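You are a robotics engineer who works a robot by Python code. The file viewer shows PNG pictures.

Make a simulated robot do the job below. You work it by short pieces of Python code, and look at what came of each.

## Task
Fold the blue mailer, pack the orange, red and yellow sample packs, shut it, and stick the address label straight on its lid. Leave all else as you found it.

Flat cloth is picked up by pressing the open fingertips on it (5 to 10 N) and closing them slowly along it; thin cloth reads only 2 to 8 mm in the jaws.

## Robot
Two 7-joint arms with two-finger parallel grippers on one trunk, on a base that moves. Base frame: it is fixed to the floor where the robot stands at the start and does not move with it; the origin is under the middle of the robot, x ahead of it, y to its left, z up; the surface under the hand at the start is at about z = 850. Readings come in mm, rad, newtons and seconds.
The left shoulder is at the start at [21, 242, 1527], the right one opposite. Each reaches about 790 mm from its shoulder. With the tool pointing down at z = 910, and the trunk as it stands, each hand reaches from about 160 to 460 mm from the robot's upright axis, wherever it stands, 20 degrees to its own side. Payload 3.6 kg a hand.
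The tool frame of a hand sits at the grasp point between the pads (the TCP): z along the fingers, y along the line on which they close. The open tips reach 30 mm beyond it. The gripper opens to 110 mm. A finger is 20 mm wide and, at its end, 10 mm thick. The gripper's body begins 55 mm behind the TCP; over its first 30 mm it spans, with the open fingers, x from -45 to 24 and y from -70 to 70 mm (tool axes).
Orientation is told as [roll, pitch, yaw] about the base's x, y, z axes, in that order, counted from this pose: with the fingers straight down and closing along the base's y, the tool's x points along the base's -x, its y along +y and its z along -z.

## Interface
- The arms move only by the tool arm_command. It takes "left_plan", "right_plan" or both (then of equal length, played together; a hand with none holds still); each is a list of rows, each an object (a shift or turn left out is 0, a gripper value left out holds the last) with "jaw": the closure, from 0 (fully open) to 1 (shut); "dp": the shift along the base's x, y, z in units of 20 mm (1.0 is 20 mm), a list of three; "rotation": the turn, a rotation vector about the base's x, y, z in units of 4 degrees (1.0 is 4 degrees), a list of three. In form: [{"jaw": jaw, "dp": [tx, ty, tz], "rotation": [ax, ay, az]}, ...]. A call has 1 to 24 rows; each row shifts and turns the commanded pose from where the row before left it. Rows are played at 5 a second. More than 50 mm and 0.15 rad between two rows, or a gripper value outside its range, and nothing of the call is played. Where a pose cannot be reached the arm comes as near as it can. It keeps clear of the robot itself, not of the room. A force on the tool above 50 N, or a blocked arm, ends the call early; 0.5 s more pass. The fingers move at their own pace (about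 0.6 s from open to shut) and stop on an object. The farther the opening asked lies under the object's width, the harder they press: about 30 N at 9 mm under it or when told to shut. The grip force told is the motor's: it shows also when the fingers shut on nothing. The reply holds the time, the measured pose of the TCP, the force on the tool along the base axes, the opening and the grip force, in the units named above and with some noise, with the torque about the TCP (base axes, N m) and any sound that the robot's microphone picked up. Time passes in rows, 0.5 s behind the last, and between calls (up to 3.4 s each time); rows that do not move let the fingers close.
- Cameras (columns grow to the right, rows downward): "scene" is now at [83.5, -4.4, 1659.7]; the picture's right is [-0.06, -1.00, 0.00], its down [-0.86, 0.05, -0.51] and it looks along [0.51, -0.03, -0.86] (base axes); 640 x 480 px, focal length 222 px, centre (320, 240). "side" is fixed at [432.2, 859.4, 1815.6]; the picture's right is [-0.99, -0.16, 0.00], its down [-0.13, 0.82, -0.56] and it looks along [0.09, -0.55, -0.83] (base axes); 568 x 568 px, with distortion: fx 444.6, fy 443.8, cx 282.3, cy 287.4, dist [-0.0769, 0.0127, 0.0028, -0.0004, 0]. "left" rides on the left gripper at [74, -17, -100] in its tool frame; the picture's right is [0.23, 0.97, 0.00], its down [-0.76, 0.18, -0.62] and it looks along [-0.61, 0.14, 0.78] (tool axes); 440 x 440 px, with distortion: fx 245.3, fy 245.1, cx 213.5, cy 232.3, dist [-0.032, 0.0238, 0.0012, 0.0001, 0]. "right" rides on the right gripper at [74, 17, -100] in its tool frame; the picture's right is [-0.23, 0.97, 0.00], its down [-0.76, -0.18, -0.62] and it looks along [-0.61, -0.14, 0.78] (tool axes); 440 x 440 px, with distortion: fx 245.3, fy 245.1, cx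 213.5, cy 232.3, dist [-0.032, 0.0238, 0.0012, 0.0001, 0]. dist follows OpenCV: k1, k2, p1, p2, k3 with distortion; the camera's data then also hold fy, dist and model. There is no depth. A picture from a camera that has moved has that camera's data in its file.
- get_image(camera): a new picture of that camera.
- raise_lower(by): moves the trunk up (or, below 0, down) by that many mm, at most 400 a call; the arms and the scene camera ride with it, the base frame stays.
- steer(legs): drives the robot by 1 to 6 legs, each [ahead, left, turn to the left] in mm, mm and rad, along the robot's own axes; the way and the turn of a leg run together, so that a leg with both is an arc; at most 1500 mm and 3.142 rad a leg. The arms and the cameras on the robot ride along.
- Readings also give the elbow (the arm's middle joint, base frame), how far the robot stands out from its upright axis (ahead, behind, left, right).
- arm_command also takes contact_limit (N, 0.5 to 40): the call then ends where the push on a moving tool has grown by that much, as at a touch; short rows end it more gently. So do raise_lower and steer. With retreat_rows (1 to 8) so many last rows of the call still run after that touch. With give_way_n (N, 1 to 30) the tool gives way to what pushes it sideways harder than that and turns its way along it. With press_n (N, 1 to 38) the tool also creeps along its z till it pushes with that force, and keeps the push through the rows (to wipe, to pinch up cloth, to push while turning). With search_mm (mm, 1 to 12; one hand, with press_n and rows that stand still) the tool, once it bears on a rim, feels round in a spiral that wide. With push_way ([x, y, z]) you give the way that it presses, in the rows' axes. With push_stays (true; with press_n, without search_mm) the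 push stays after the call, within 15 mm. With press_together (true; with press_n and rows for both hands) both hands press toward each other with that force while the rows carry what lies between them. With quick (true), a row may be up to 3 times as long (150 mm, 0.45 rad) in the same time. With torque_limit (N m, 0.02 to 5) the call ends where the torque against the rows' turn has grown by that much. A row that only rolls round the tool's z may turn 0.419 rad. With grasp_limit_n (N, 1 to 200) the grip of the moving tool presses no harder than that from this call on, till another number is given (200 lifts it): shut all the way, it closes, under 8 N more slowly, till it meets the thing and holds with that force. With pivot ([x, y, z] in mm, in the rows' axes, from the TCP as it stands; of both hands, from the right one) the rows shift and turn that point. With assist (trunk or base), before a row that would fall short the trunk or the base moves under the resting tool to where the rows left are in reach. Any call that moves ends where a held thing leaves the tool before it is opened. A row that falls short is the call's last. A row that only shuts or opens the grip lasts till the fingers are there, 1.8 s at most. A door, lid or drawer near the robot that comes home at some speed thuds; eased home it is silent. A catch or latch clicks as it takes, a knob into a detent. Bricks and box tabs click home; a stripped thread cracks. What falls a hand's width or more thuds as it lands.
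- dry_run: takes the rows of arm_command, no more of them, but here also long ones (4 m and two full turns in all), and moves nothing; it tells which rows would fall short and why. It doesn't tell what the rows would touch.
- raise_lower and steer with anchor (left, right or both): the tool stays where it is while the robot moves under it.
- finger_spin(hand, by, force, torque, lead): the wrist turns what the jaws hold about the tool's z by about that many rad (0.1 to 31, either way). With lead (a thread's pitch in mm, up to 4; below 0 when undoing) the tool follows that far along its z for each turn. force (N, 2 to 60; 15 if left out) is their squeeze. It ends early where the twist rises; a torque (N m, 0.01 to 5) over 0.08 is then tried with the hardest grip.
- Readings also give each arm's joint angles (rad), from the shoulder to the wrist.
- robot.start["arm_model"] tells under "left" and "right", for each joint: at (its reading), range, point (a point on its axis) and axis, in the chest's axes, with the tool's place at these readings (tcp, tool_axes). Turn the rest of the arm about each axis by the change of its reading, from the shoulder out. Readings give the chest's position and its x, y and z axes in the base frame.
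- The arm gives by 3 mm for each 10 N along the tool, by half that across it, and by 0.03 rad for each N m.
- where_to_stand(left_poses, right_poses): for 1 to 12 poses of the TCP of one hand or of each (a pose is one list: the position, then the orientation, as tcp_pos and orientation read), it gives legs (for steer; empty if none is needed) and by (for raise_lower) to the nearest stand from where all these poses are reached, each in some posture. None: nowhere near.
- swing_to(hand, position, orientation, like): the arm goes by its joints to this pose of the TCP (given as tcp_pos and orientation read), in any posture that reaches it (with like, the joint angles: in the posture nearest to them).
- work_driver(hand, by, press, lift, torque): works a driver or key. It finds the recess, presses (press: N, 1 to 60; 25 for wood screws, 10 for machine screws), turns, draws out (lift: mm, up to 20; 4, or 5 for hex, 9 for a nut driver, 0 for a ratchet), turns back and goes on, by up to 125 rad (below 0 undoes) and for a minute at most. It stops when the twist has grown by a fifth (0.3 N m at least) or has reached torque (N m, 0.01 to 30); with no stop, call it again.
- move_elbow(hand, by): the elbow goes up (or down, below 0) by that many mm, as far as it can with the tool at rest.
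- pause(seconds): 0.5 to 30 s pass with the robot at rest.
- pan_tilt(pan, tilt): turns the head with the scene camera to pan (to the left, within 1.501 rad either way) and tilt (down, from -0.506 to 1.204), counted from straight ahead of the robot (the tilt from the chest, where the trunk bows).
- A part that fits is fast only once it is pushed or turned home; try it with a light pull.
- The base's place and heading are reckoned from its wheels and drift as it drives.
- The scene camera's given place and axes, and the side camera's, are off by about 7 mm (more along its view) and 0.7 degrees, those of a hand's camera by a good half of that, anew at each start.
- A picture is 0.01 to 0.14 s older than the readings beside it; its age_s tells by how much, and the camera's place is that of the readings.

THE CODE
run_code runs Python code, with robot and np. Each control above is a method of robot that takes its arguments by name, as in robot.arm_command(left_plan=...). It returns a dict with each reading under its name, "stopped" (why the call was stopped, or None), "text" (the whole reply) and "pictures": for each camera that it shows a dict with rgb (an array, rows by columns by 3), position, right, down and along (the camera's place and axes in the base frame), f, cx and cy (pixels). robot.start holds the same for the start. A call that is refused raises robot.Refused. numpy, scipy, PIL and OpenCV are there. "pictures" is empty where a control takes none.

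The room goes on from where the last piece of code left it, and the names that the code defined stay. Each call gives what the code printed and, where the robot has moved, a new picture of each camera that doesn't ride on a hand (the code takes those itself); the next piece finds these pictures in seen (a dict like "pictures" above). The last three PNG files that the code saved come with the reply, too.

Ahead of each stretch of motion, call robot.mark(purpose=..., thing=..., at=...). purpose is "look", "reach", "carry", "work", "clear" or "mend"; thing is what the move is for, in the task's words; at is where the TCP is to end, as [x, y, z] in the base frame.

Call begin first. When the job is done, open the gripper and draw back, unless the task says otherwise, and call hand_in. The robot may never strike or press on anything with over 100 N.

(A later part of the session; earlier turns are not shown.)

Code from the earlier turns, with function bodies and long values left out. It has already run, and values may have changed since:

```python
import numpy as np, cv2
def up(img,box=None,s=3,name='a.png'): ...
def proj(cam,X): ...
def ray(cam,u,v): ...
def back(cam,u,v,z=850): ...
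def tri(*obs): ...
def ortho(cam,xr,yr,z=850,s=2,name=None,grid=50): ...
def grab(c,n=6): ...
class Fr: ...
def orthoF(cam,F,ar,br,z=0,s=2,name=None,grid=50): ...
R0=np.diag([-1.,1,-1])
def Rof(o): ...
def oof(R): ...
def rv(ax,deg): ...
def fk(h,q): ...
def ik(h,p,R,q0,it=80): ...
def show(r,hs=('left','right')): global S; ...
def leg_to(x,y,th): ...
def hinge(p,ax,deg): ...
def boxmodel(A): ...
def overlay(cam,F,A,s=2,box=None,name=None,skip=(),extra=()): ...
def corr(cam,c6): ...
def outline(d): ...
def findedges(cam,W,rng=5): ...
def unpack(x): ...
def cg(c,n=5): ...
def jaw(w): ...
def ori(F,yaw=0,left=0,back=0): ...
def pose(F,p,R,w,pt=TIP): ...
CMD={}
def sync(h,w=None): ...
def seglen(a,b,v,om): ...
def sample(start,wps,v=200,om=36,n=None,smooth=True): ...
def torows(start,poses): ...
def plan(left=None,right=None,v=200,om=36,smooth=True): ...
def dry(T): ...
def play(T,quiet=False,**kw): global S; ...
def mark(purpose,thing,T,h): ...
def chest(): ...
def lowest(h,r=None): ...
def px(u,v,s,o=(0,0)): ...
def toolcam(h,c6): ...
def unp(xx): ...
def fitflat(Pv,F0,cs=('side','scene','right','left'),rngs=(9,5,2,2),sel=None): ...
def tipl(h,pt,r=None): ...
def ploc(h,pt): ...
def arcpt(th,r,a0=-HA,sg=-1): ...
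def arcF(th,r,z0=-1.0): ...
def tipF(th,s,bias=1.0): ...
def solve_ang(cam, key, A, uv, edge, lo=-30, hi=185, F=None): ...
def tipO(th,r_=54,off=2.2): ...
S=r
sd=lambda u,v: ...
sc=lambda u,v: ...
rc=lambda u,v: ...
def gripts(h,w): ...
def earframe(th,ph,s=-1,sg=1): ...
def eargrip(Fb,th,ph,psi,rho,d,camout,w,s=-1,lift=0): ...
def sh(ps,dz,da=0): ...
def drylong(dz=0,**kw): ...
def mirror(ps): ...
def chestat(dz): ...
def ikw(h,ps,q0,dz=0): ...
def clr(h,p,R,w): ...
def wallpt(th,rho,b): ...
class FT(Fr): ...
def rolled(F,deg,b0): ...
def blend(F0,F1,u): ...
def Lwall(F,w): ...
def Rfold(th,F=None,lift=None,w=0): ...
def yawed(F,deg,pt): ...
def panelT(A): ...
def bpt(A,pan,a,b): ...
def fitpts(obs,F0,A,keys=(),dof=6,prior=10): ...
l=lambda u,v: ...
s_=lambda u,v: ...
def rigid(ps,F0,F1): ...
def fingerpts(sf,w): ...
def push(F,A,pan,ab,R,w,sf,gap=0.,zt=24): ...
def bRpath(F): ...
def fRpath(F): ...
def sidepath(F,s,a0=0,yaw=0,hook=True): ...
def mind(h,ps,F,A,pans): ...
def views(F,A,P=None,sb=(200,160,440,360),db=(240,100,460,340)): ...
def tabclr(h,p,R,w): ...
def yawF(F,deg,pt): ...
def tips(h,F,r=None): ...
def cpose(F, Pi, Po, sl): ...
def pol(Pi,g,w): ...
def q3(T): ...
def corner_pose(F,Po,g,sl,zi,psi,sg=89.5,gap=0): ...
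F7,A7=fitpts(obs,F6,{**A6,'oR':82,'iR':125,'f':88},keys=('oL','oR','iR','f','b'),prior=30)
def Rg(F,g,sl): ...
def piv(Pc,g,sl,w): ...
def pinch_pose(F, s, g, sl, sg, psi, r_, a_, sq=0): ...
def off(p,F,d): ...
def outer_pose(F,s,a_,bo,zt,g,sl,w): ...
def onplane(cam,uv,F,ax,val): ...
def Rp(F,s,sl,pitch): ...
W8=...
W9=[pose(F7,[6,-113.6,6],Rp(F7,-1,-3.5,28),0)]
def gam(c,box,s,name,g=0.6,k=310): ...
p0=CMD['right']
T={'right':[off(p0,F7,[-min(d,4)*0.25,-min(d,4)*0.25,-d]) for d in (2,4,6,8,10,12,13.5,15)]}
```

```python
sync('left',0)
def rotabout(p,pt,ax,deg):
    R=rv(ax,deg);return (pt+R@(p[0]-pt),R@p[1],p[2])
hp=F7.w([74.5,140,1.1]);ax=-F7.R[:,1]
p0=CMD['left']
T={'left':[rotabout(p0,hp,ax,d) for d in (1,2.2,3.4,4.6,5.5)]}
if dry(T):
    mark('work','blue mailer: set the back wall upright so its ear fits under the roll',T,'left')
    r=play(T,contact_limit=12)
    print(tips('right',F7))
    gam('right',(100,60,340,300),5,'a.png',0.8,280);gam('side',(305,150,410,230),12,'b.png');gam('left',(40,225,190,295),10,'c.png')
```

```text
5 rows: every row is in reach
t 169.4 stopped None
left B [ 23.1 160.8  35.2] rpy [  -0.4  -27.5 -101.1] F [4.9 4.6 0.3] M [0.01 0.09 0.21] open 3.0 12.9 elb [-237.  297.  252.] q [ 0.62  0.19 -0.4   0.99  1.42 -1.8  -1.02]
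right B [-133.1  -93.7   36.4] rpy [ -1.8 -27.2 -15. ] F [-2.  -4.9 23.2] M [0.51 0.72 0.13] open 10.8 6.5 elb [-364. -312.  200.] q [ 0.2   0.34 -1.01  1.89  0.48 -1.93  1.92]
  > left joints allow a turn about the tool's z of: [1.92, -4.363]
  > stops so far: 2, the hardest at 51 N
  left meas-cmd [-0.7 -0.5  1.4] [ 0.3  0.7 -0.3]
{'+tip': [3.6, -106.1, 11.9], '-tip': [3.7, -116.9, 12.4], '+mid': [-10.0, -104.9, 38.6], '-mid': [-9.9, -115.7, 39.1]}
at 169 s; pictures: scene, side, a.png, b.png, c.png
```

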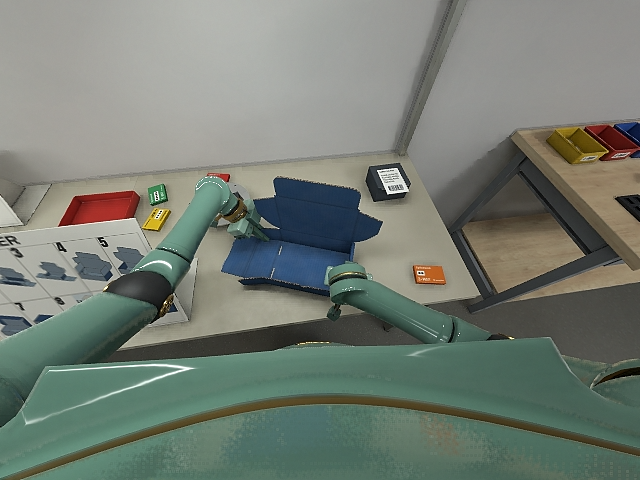

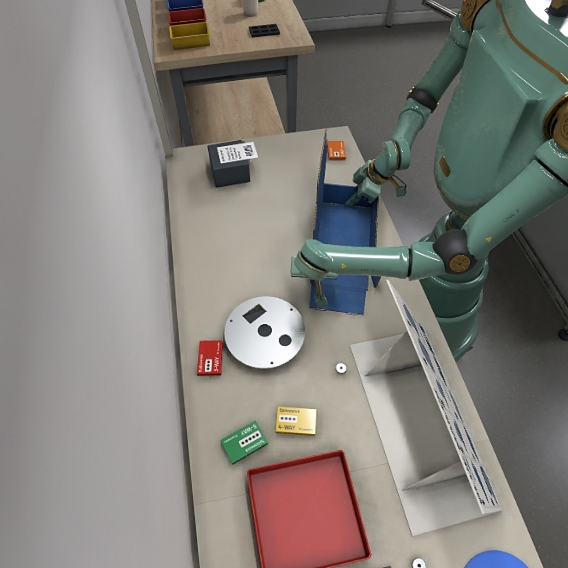

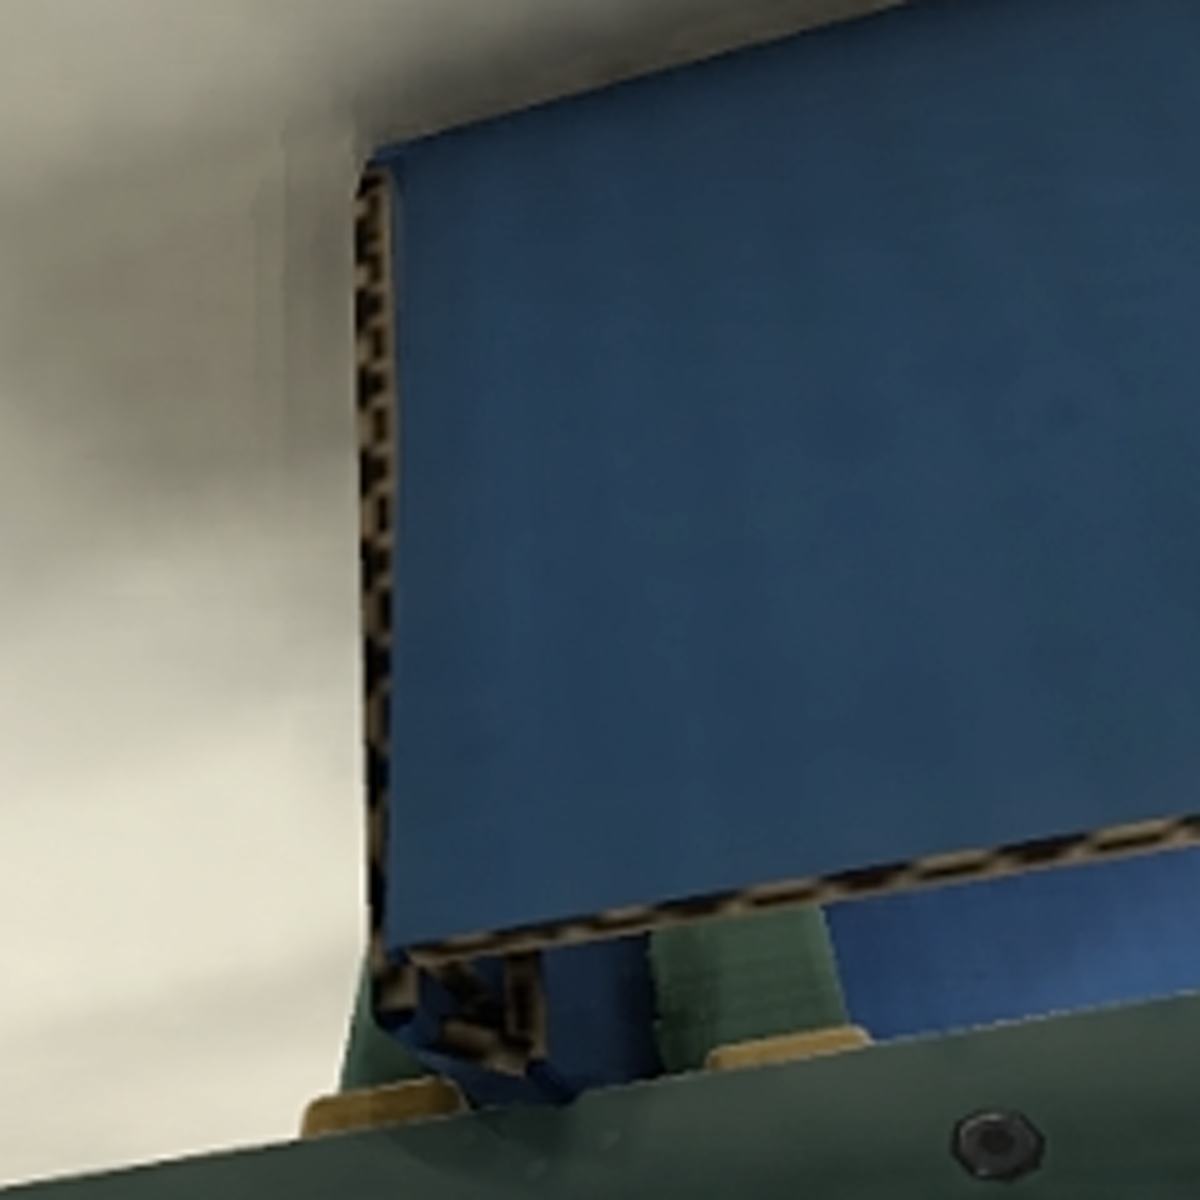

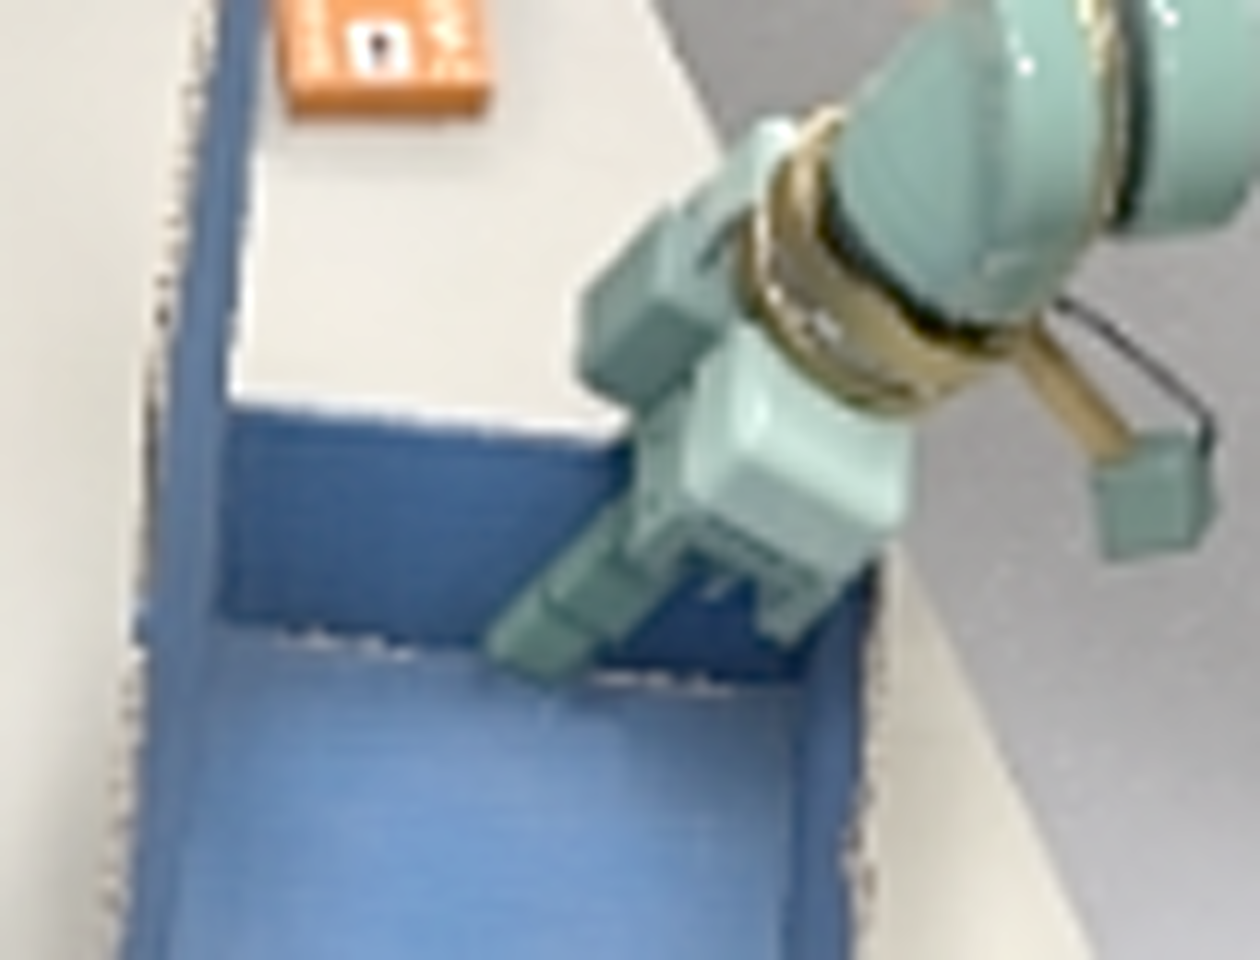

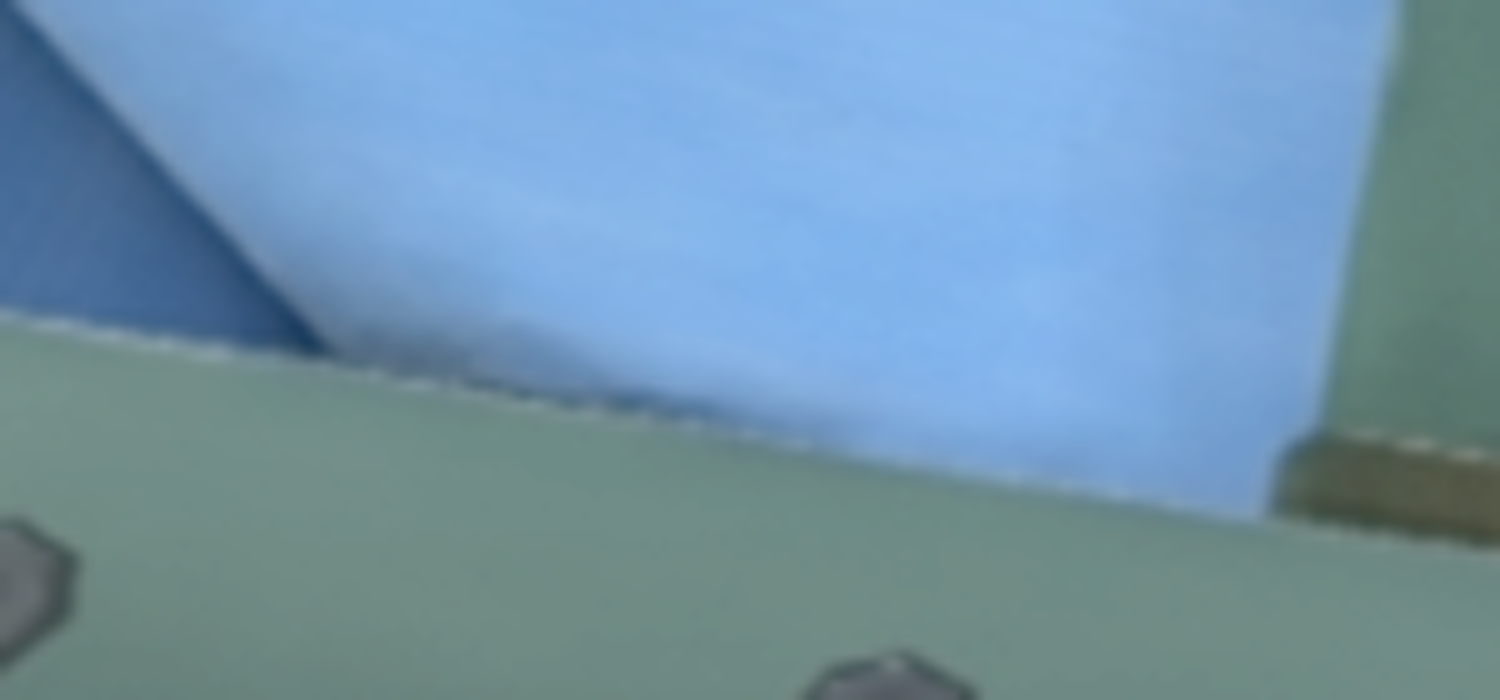

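```python
rc_=cg('right',16)
im=rc_['rgb'][235:292,160:235].astype(float);up(np.clip((im/255)**0.55*400,0,255).astype(np.uint8),None,20,'a.png')
print(np.round(F7.l(rc_['position']),1))
o=(100,60)
print('bottom corner on z=2.5+1',onplane(rc_,px(372,153,5,o),F7,2,3.0),'bottom edge',onplane(rc_,px(890,3,5,o),F7,2,3.0))
for a0 in (-72,):
    for n,uv,da in (('front top corner',(410,962),-4),('front top right',(1190,832),-4),('outer top',(397,1012),0),('outer out',(375,1000),0),('spine start',(443,1032),4),('spine end',(528,1063),4),('inner mid',(522,960),4.3),('ear top',(470,1000),4),('palm contact',(570,1100),17)):
        print(n,onplane(rc_,px(*uv,5,o),F7,0,a0+da))
```

```text
[-126.7  -93.1   96.3]
bottom corner on z=2.5+1 [ -66.3 -115.4    3. ] bottom edge [-68.1 -74.8   3. ]
front top corner [ -76.  -109.7   76.1]
front top right [-76.  -75.3  75. ]
outer top [ -72.  -111.7   77. ]
outer out [ -72.  -112.8   76.2]
spine start [ -68.  -110.6   77. ]
spine end [ -68.  -106.2   79.2]
inner mid [ -67.7 -106.2   73.5]
ear top [ -68.  -109.1   75.5]
palm contact [ -55.  -106.6   78. ]
at 169 s; pictures: a.png
```

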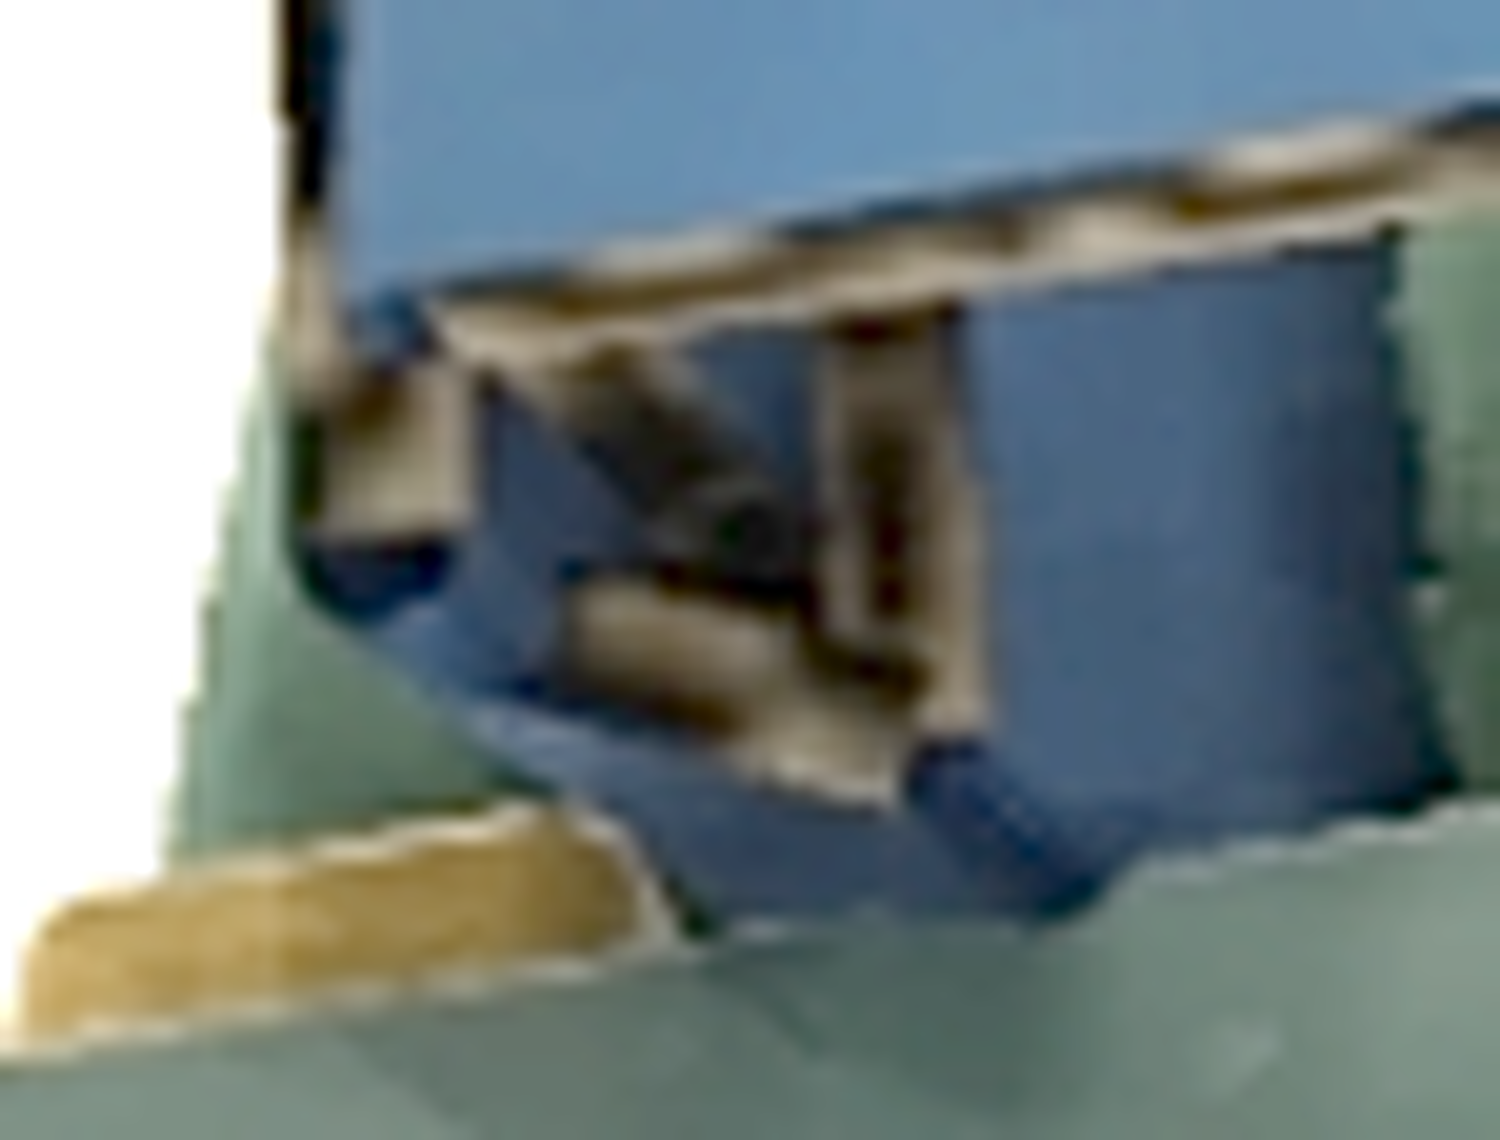

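```python
o=(160,235)
for a0 in (-68.5,-70.5):
    H1=onplane(rc_,px(385,545,20,o),F7,0,a0);print('outer hinge',H1,'width',onplane(rc_,px(470,470,20,o),F7,0,a0)-onplane(rc_,px(300,490,20,o),F7,0,a0))
    for a1 in (3,4,5): print(' spine start',a1,onplane(rc_,px(570,628,20,o),F7,0,a0+a1),'end',onplane(rc_,px(905,748,20,o),F7,0,a0+a1))
    for db in (2.4,2.9):
        print(' ear top',db,[onplane(rc_,px(u,v,20,o),F7,1,H1[1]+db).tolist() for u,v in ((555,365),(640,450),(730,540))])
    print(' front wall corner on ear plane',onplane(rc_,px(455,318,20,o),F7,1,H1[1]+2.5),onplane(rc_,px(455,318,20,o),F7,0,a0-2.5))
```

```text
outer hinge [ -68.5 -112.9   75.7] width [0.  2.3 0. ]
 spine start 3 [ -65.5 -111.3   76.1] end [ -65.5 -106.8   78.4]
 spine start 4 [ -64.5 -111.6   75.8] end [ -64.5 -107.    78.1]
 spine start 5 [ -63.5 -111.9   75.5] end [ -63.5 -107.3   77.8]
 ear top 2.4 [[-68.7, -110.5, 73.6], [-64.8, -110.5, 73.5], [-60.1, -110.5, 73.3]]
 ear top 2.9 [[-70.4, -110.0, 74.3], [-66.6, -110.0, 74.1], [-62.0, -110.0, 74.0]]
 front wall corner on ear plane [ -73.2 -110.4   74.6] [ -71.  -111.1   73.7]
outer hinge [ -70.5 -112.2   76.4] width [0.  2.3 0.1]
 spine start 3 [ -67.5 -110.7   76.8] end [ -67.5 -106.4   78.9]
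 spine start 4 [ -66.5 -111.    76.5] end [ -66.5 -106.6   78.7]
 spine start 5 [ -65.5 -111.3   76.1] end [ -65.5 -106.8   78.4]
 ear top 2.4 [[-71.1, -109.8, 74.5], [-67.3, -109.8, 74.4], [-62.8, -109.8, 74.2]]
 ear top 2.9 [[-72.7, -109.3, 75.2], [-69.0, -109.3, 75.1], [-64.7, -109.3, 74.9]]
 front wall corner on ear plane [ -75.4 -109.7   75.5] [ -73.  -110.5   74.5]
at 169 s; pictures: none, as the robot has not moved
```

```python
p0=CMD['right']
T={'right':[off(p0,F7,[0,-d*0.3,-d*0.5]) for d in (1,2,3,3,3)]}
mark('work','blue mailer: press the right inner wall out against the ears and down',T,'right')
r=play(T,grasp_limit_n=20)
print([k for k in r.keys()])
print(tips('right',F7))
gam('right',(160,235,235,292),16,'a.png',0.55,400);gam('side',(305,150,410,230),12,'b.png')
```

```text
t 170.4 stopped None
left B [ 23.1 160.8  35.1] rpy [  -0.4  -27.5 -101.1] F [ 6.1  4.6 -0.2] M [0.04 0.1  0.21] open 3.0 12.7 elb [-237.  297.  252.] q [ 0.62  0.19 -0.4   0.99  1.42 -1.8  -1.02]
right B [-133.1  -93.7   36.4] rpy [ -1.2 -27.  -15.2] F [-1.6 -4.6 25.5] M [0.89 0.81 0.26] open 9.4 17.0 elb [-367. -314.  200.] q [ 0.2   0.34 -1.02  1.9   0.48 -1.92  1.92]
  > right joints allow a turn about the tool's z of: [1.571, -5.934]
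  > stops so far: 2, the hardest at 51 N
  right meas-cmd [ 0.   3.3 10. ] [1.6 0.8 0.4]
['stopped', 'text', 'clock', 'left_tcp_pos', 'left_orientation', 'left_contact_force', 'left_mean force', 'left_moment', 'left_opening', 'left_finger_force', 'left_joint angles', 'left_elbow', 'right_tcp_pos', 'right_orientation', 'right_contact_force', 'right_mean force', 'right_moment', 'right_opening', 'right_finger_force', 'right_joint angles', 'right_elbow', "right joints allow a turn about the tool's z of", 'trunk travel left (down, up)', 'robot x, y, heading', 'stands out', 'chest position', 'chest axes', 'head pan, tilt', 'stops so far', 'pictures']
{'+tip': [3.6, -106.5, 12.0], '-tip': [3.6, -115.9, 12.3], '+mid': [-10.0, -105.6, 38.7], '-mid': [-9.9, -115.0, 39.1]}
at 170 s; pictures: scene, side, a.png, b.png
```

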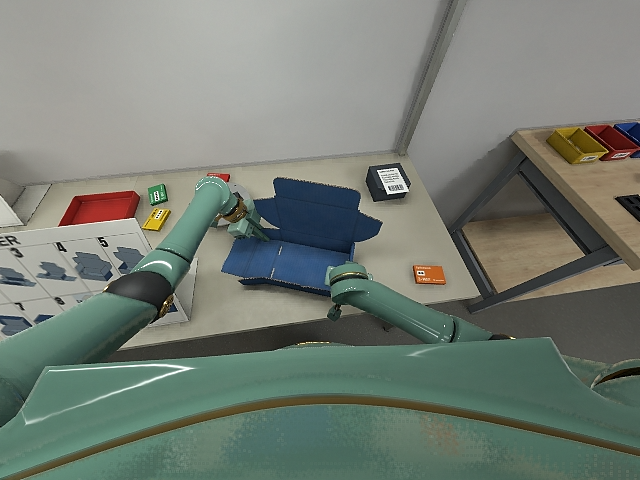

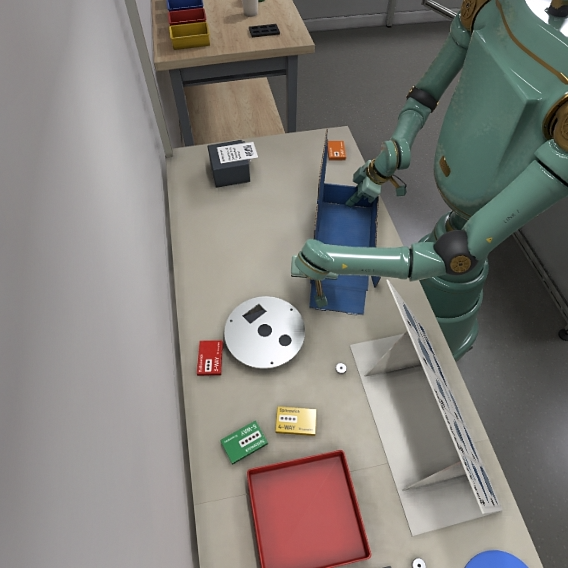

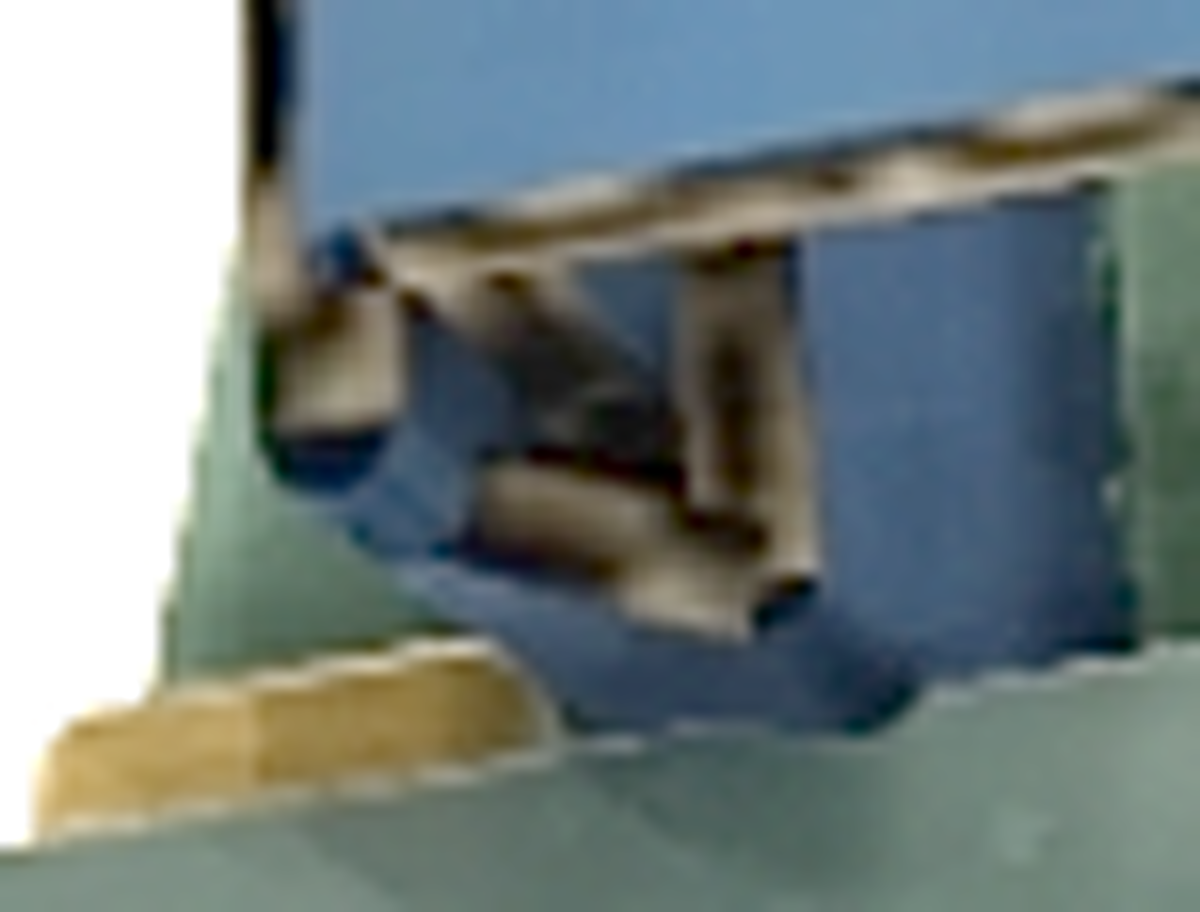

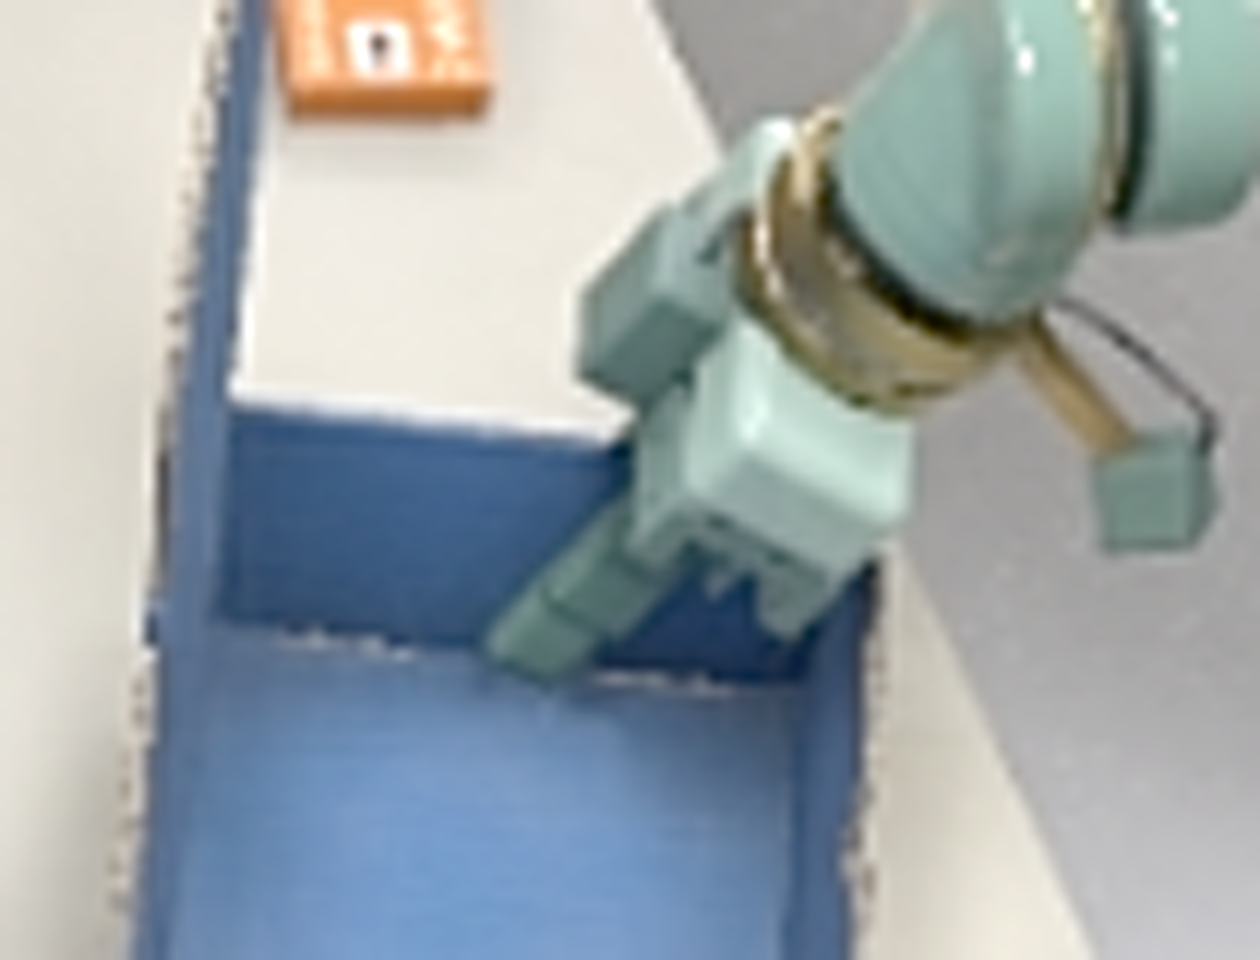

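```python
p0=CMD['right']
T={'right':[off(p0,F7,[0,0,-d]) for d in (1,2,3,4,5,5.5,5.5,5.5)]}
r=play(T,grasp_limit_n=8)
print(r['right_mean force'],tips('right',F7))
gam('right',(160,235,235,292),16,'a.png',0.55,400);gam('side',(305,150,410,230),12,'b.png')
```

```text
t 172.1 stopped None
left B [ 23.2 161.7  33.9] rpy [  -0.1  -27.5 -101.2] F [ 5.4  5.  -0.4] M [0.06 0.02 0.25] open 3.0 13.1 elb [-238.  300.  251.] q [ 0.62  0.2  -0.4   1.    1.42 -1.8  -1.02]
right B [-132.6  -94.9   34.8] rpy [ -1.4 -27.  -15. ] F [-3.9 -6.  34.7] M [0.7  1.04 0.07] open 10.4 10.1 elb [-367. -314.  200.] q [ 0.2   0.34 -1.02  1.89  0.48 -1.92  1.92]
  > right joints allow a turn about the tool's z of: [1.571, -5.934]
  > stops so far: 2, the hardest at 51 N
  right meas-cmd [ 0.5  2.1 13.9] [1.4 0.9 0.5]
[-2.33, -5.88, 34.93] {'+tip': [4.3, -107.1, 10.3], '-tip': [4.4, -117.4, 10.8], '+mid': [-9.2, -106.1, 37.1], '-mid': [-9.1, -116.5, 37.5]}
at 173 s; pictures: scene, side, a.png, b.png
```

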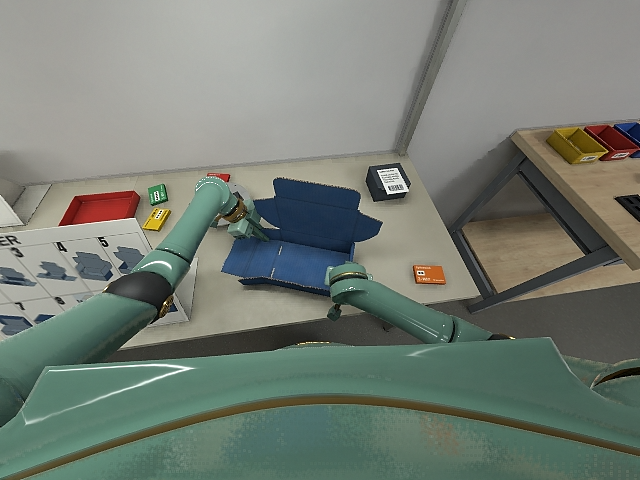

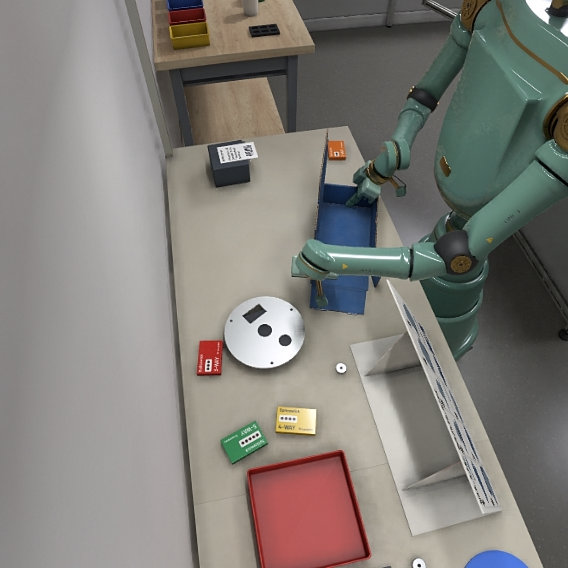

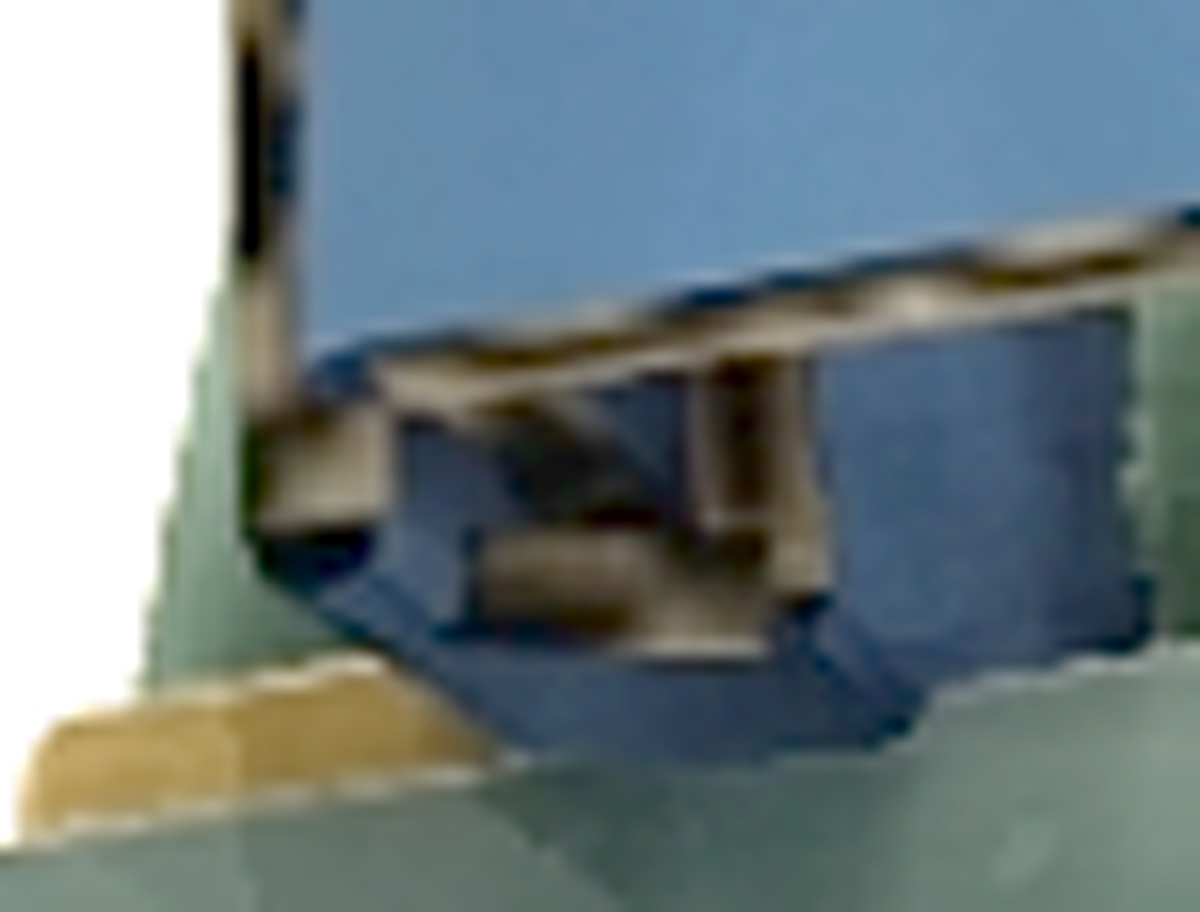

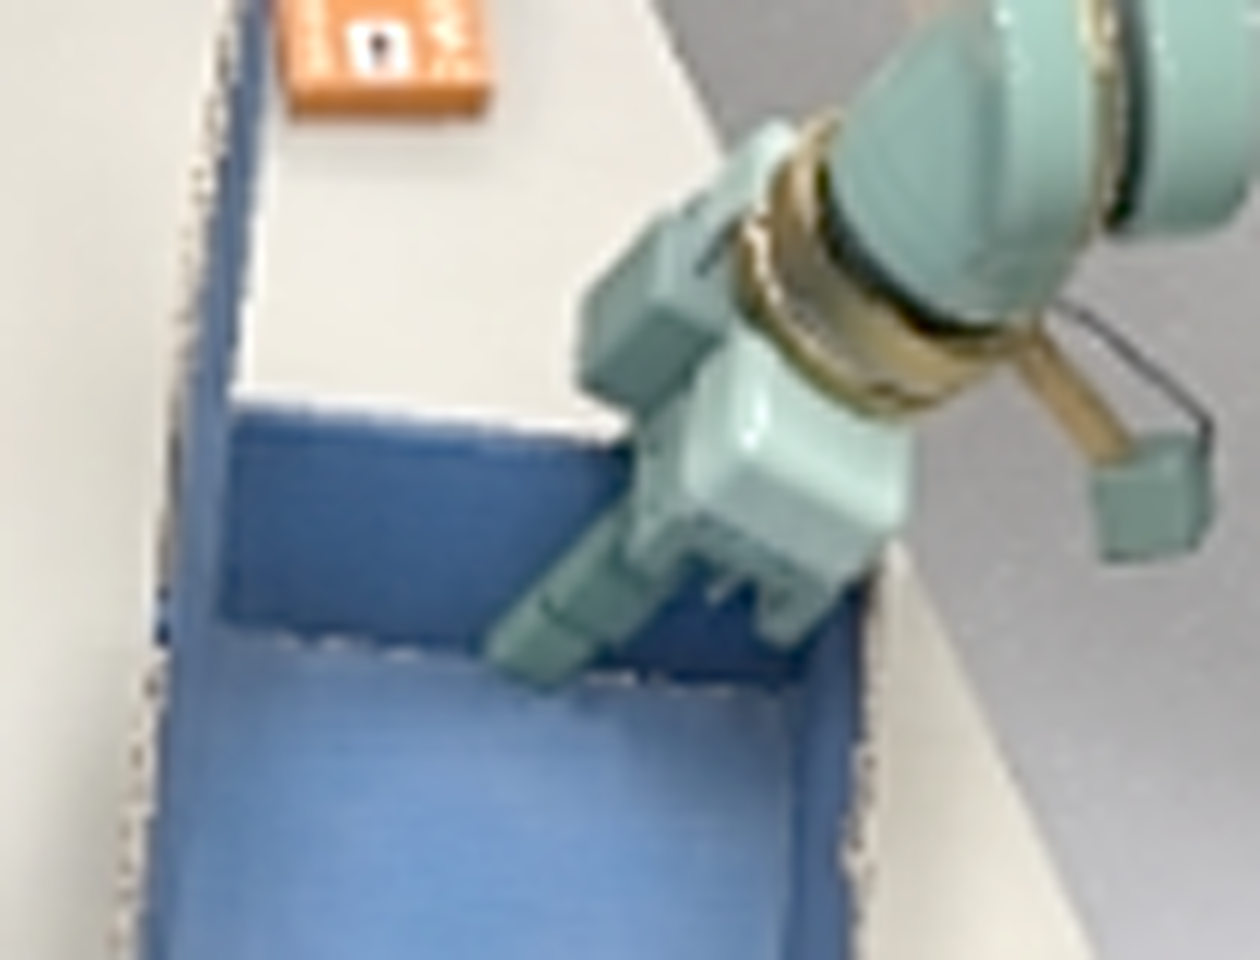

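```python
p0=CMD['right'];e=p0[0]+p0[1]@[24,0,-55]
T={'right':[off(rotabout(p0,e,-F7.R[:,1],a_),F7,[0,0,-d]) for a_,d in ((0.8,0.3),(1.6,0.6),(2.4,0.9),(3.2,1.2),(4,1.5),(4,1.5),(4,1.5))]}
if dry(T):
    r=play(T)
    print(r['right_mean force'],tips('right',F7))
    gam('right',(160,235,235,292),16,'a.png',0.55,400);gam('side',(305,150,410,230),12,'b.png')
```

```text
7 rows: every row is in reach
t 174.2 stopped None
left B [ 23.2 161.7  34. ] rpy [  -0.2  -27.6 -101. ] F [3.  4.8 0.1] M [0.03 0.06 0.29] open 3.0 12.9 elb [-238.  300.  251.] q [ 0.62  0.2  -0.4   1.    1.42 -1.8  -1.02]
right B [-131.6  -94.6   34.8] rpy [ -1.3 -29.3 -15.2] F [-2.2 -3.4 34.5] M [0.84 1.67 0.16] open 10.3 9.4 elb [-369. -313.  201.] q [ 0.2   0.34 -1.03  1.89  0.42 -1.9   1.93]
  > right joints allow a turn about the tool's z of: [1.571, -6.109]
  > stops so far: 2, the hardest at 51 N
  right meas-cmd [-0.9  3.  12. ] [2.  2.4 0.5]
[-2.48, -5.52, 32.87] {'+tip': [6.3, -106.5, 10.9], '-tip': [6.4, -116.8, 11.3], '+mid': [-8.3, -105.6, 37.1], '-mid': [-8.2, -115.9, 37.5]}
at 174 s; pictures: scene, side, a.png, b.png
```

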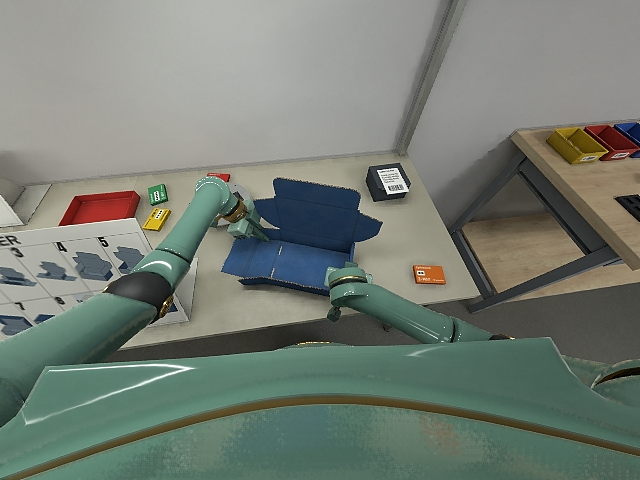

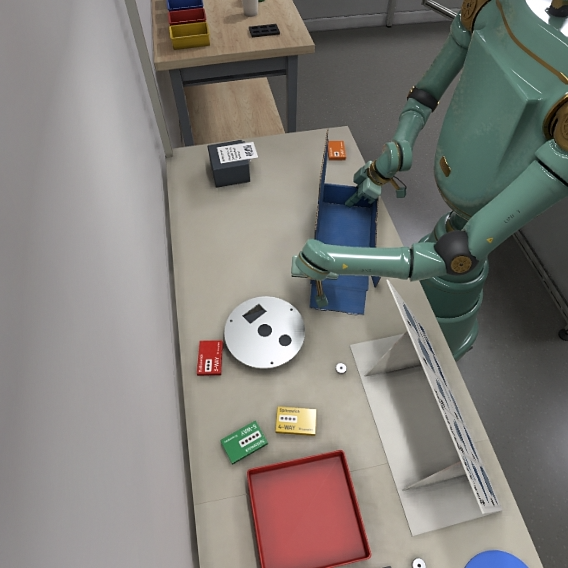

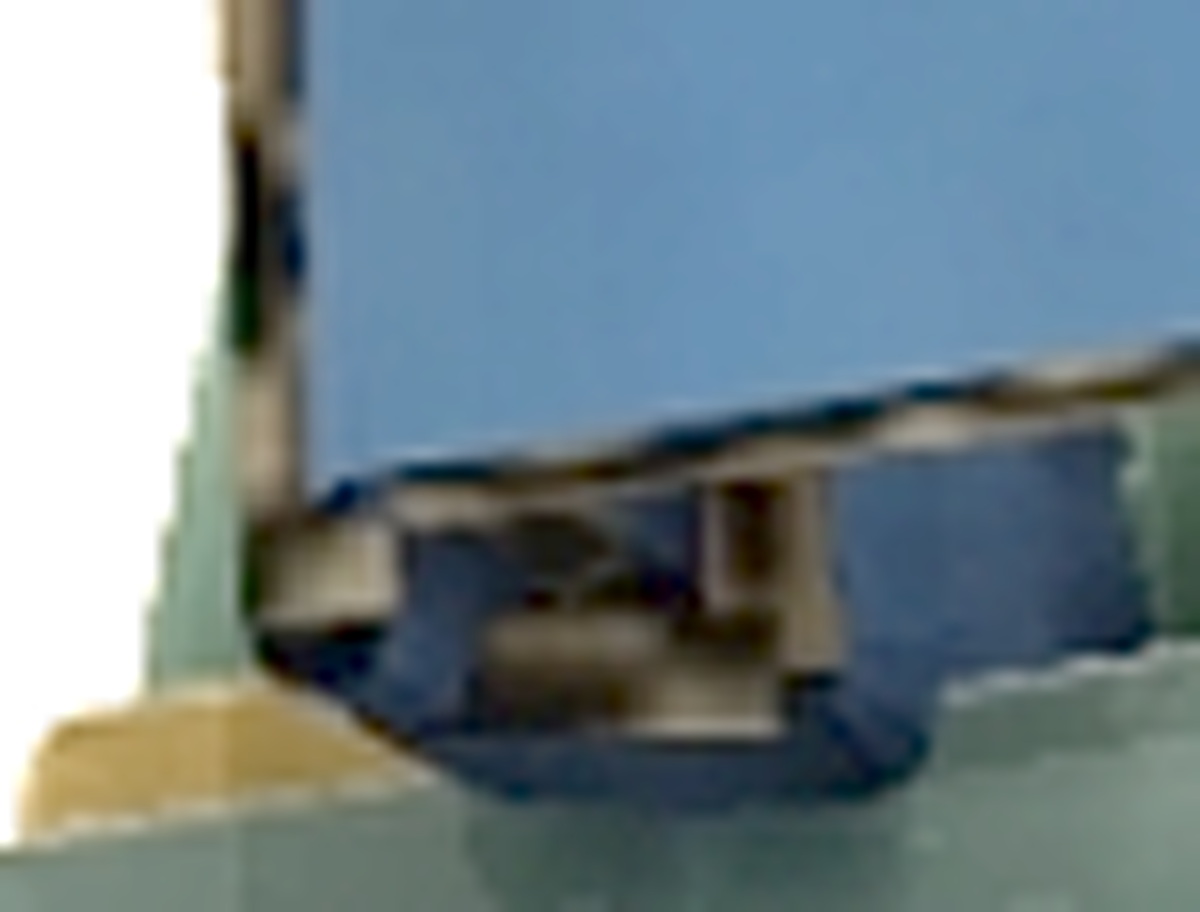

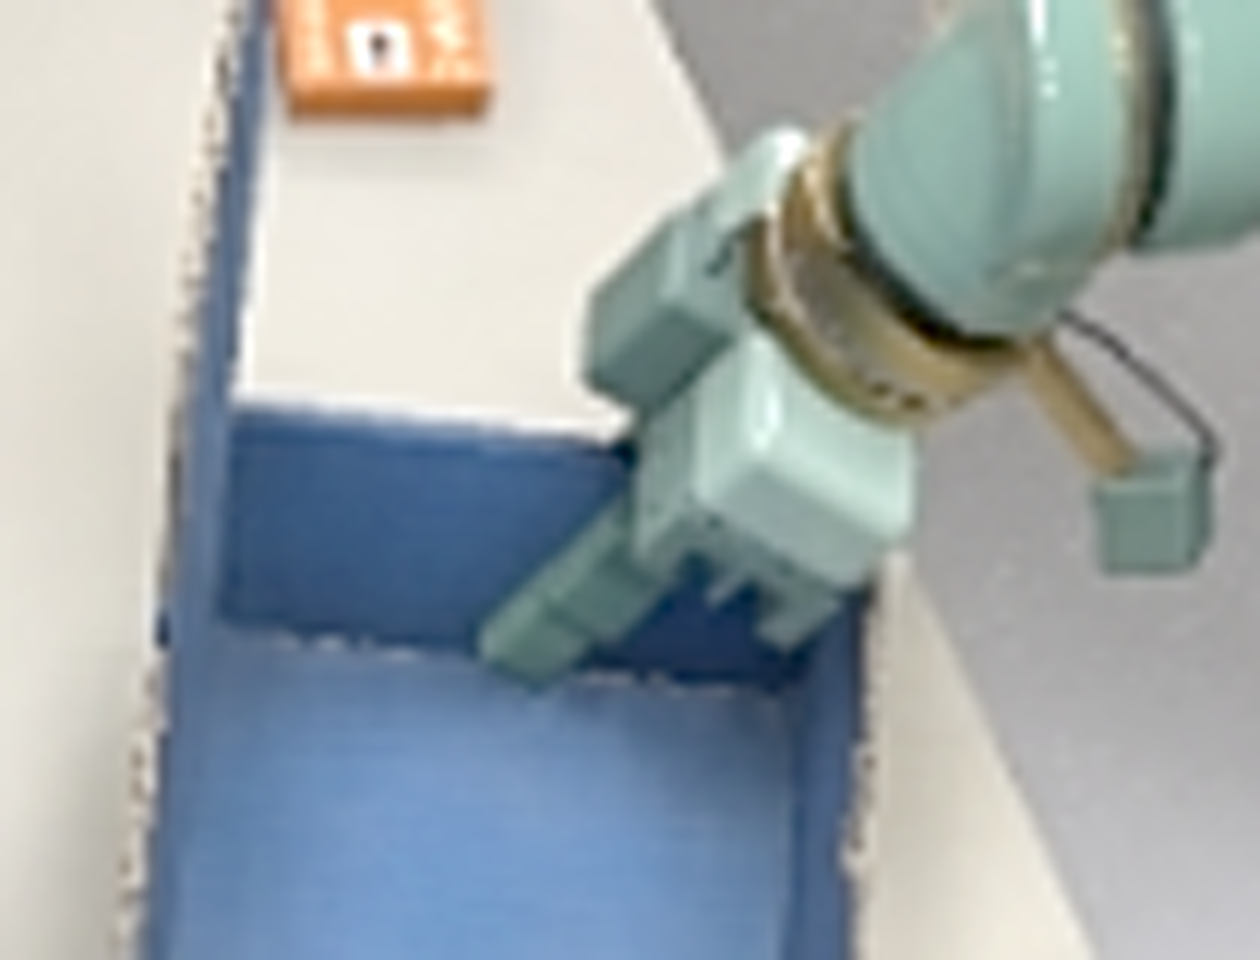

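```python
p0=CMD['right'];pm=np.array(S['right_tcp_pos'])
R1=Rp(F7,-1,-1,30)
tgt=(pm+F7.R@[0,0.3,2.5],R1,0)
T=plan(right=[tgt],v=25,om=10)
T['right']=T['right']+[(tgt[0],tgt[1],17)]
mark('work','blue mailer: try whether the right wall holds',T,'right')
r=play(T)
print(tips('right',F7))
gam('right',(150,215,245,292),14,'a.png',0.55,400);gam('side',(305,150,410,230),12,'b.png')
```

```text
t 175.9 stopped None
left B [ 24.5 159.9  34.5] rpy [  -0.4  -27.6 -101.1] F [2.1 2.  1.3] M [0.11 0.03 0.21] open 2.8 12.1 elb [-238.  300.  251.] q [ 0.62  0.19 -0.4   1.    1.42 -1.8  -1.02]
right B [-130.7  -91.6   38.1] rpy [  0.2 -30.  -15.9] F [-0.9 -1.1  5.3] M [0.08 0.18 0.04] open 18.1 0.1 elb [-372. -318.  201.] q [ 0.19  0.35 -1.03  1.91  0.4  -1.88  1.93]
  > right joints allow a turn about the tool's z of: [1.745, -6.109]
  > stops so far: 2, the hardest at 51 N
  right meas-cmd [0.9 2.8 0.8] [0.1 0.2 0.3]
{'+tip': [6.7, -98.8, 14.3], '-tip': [6.8, -116.9, 14.6], '+mid': [-8.2, -98.5, 40.4], '-mid': [-8.1, -116.5, 40.7]}
at 176 s; pictures: scene, side, a.png, b.png
```

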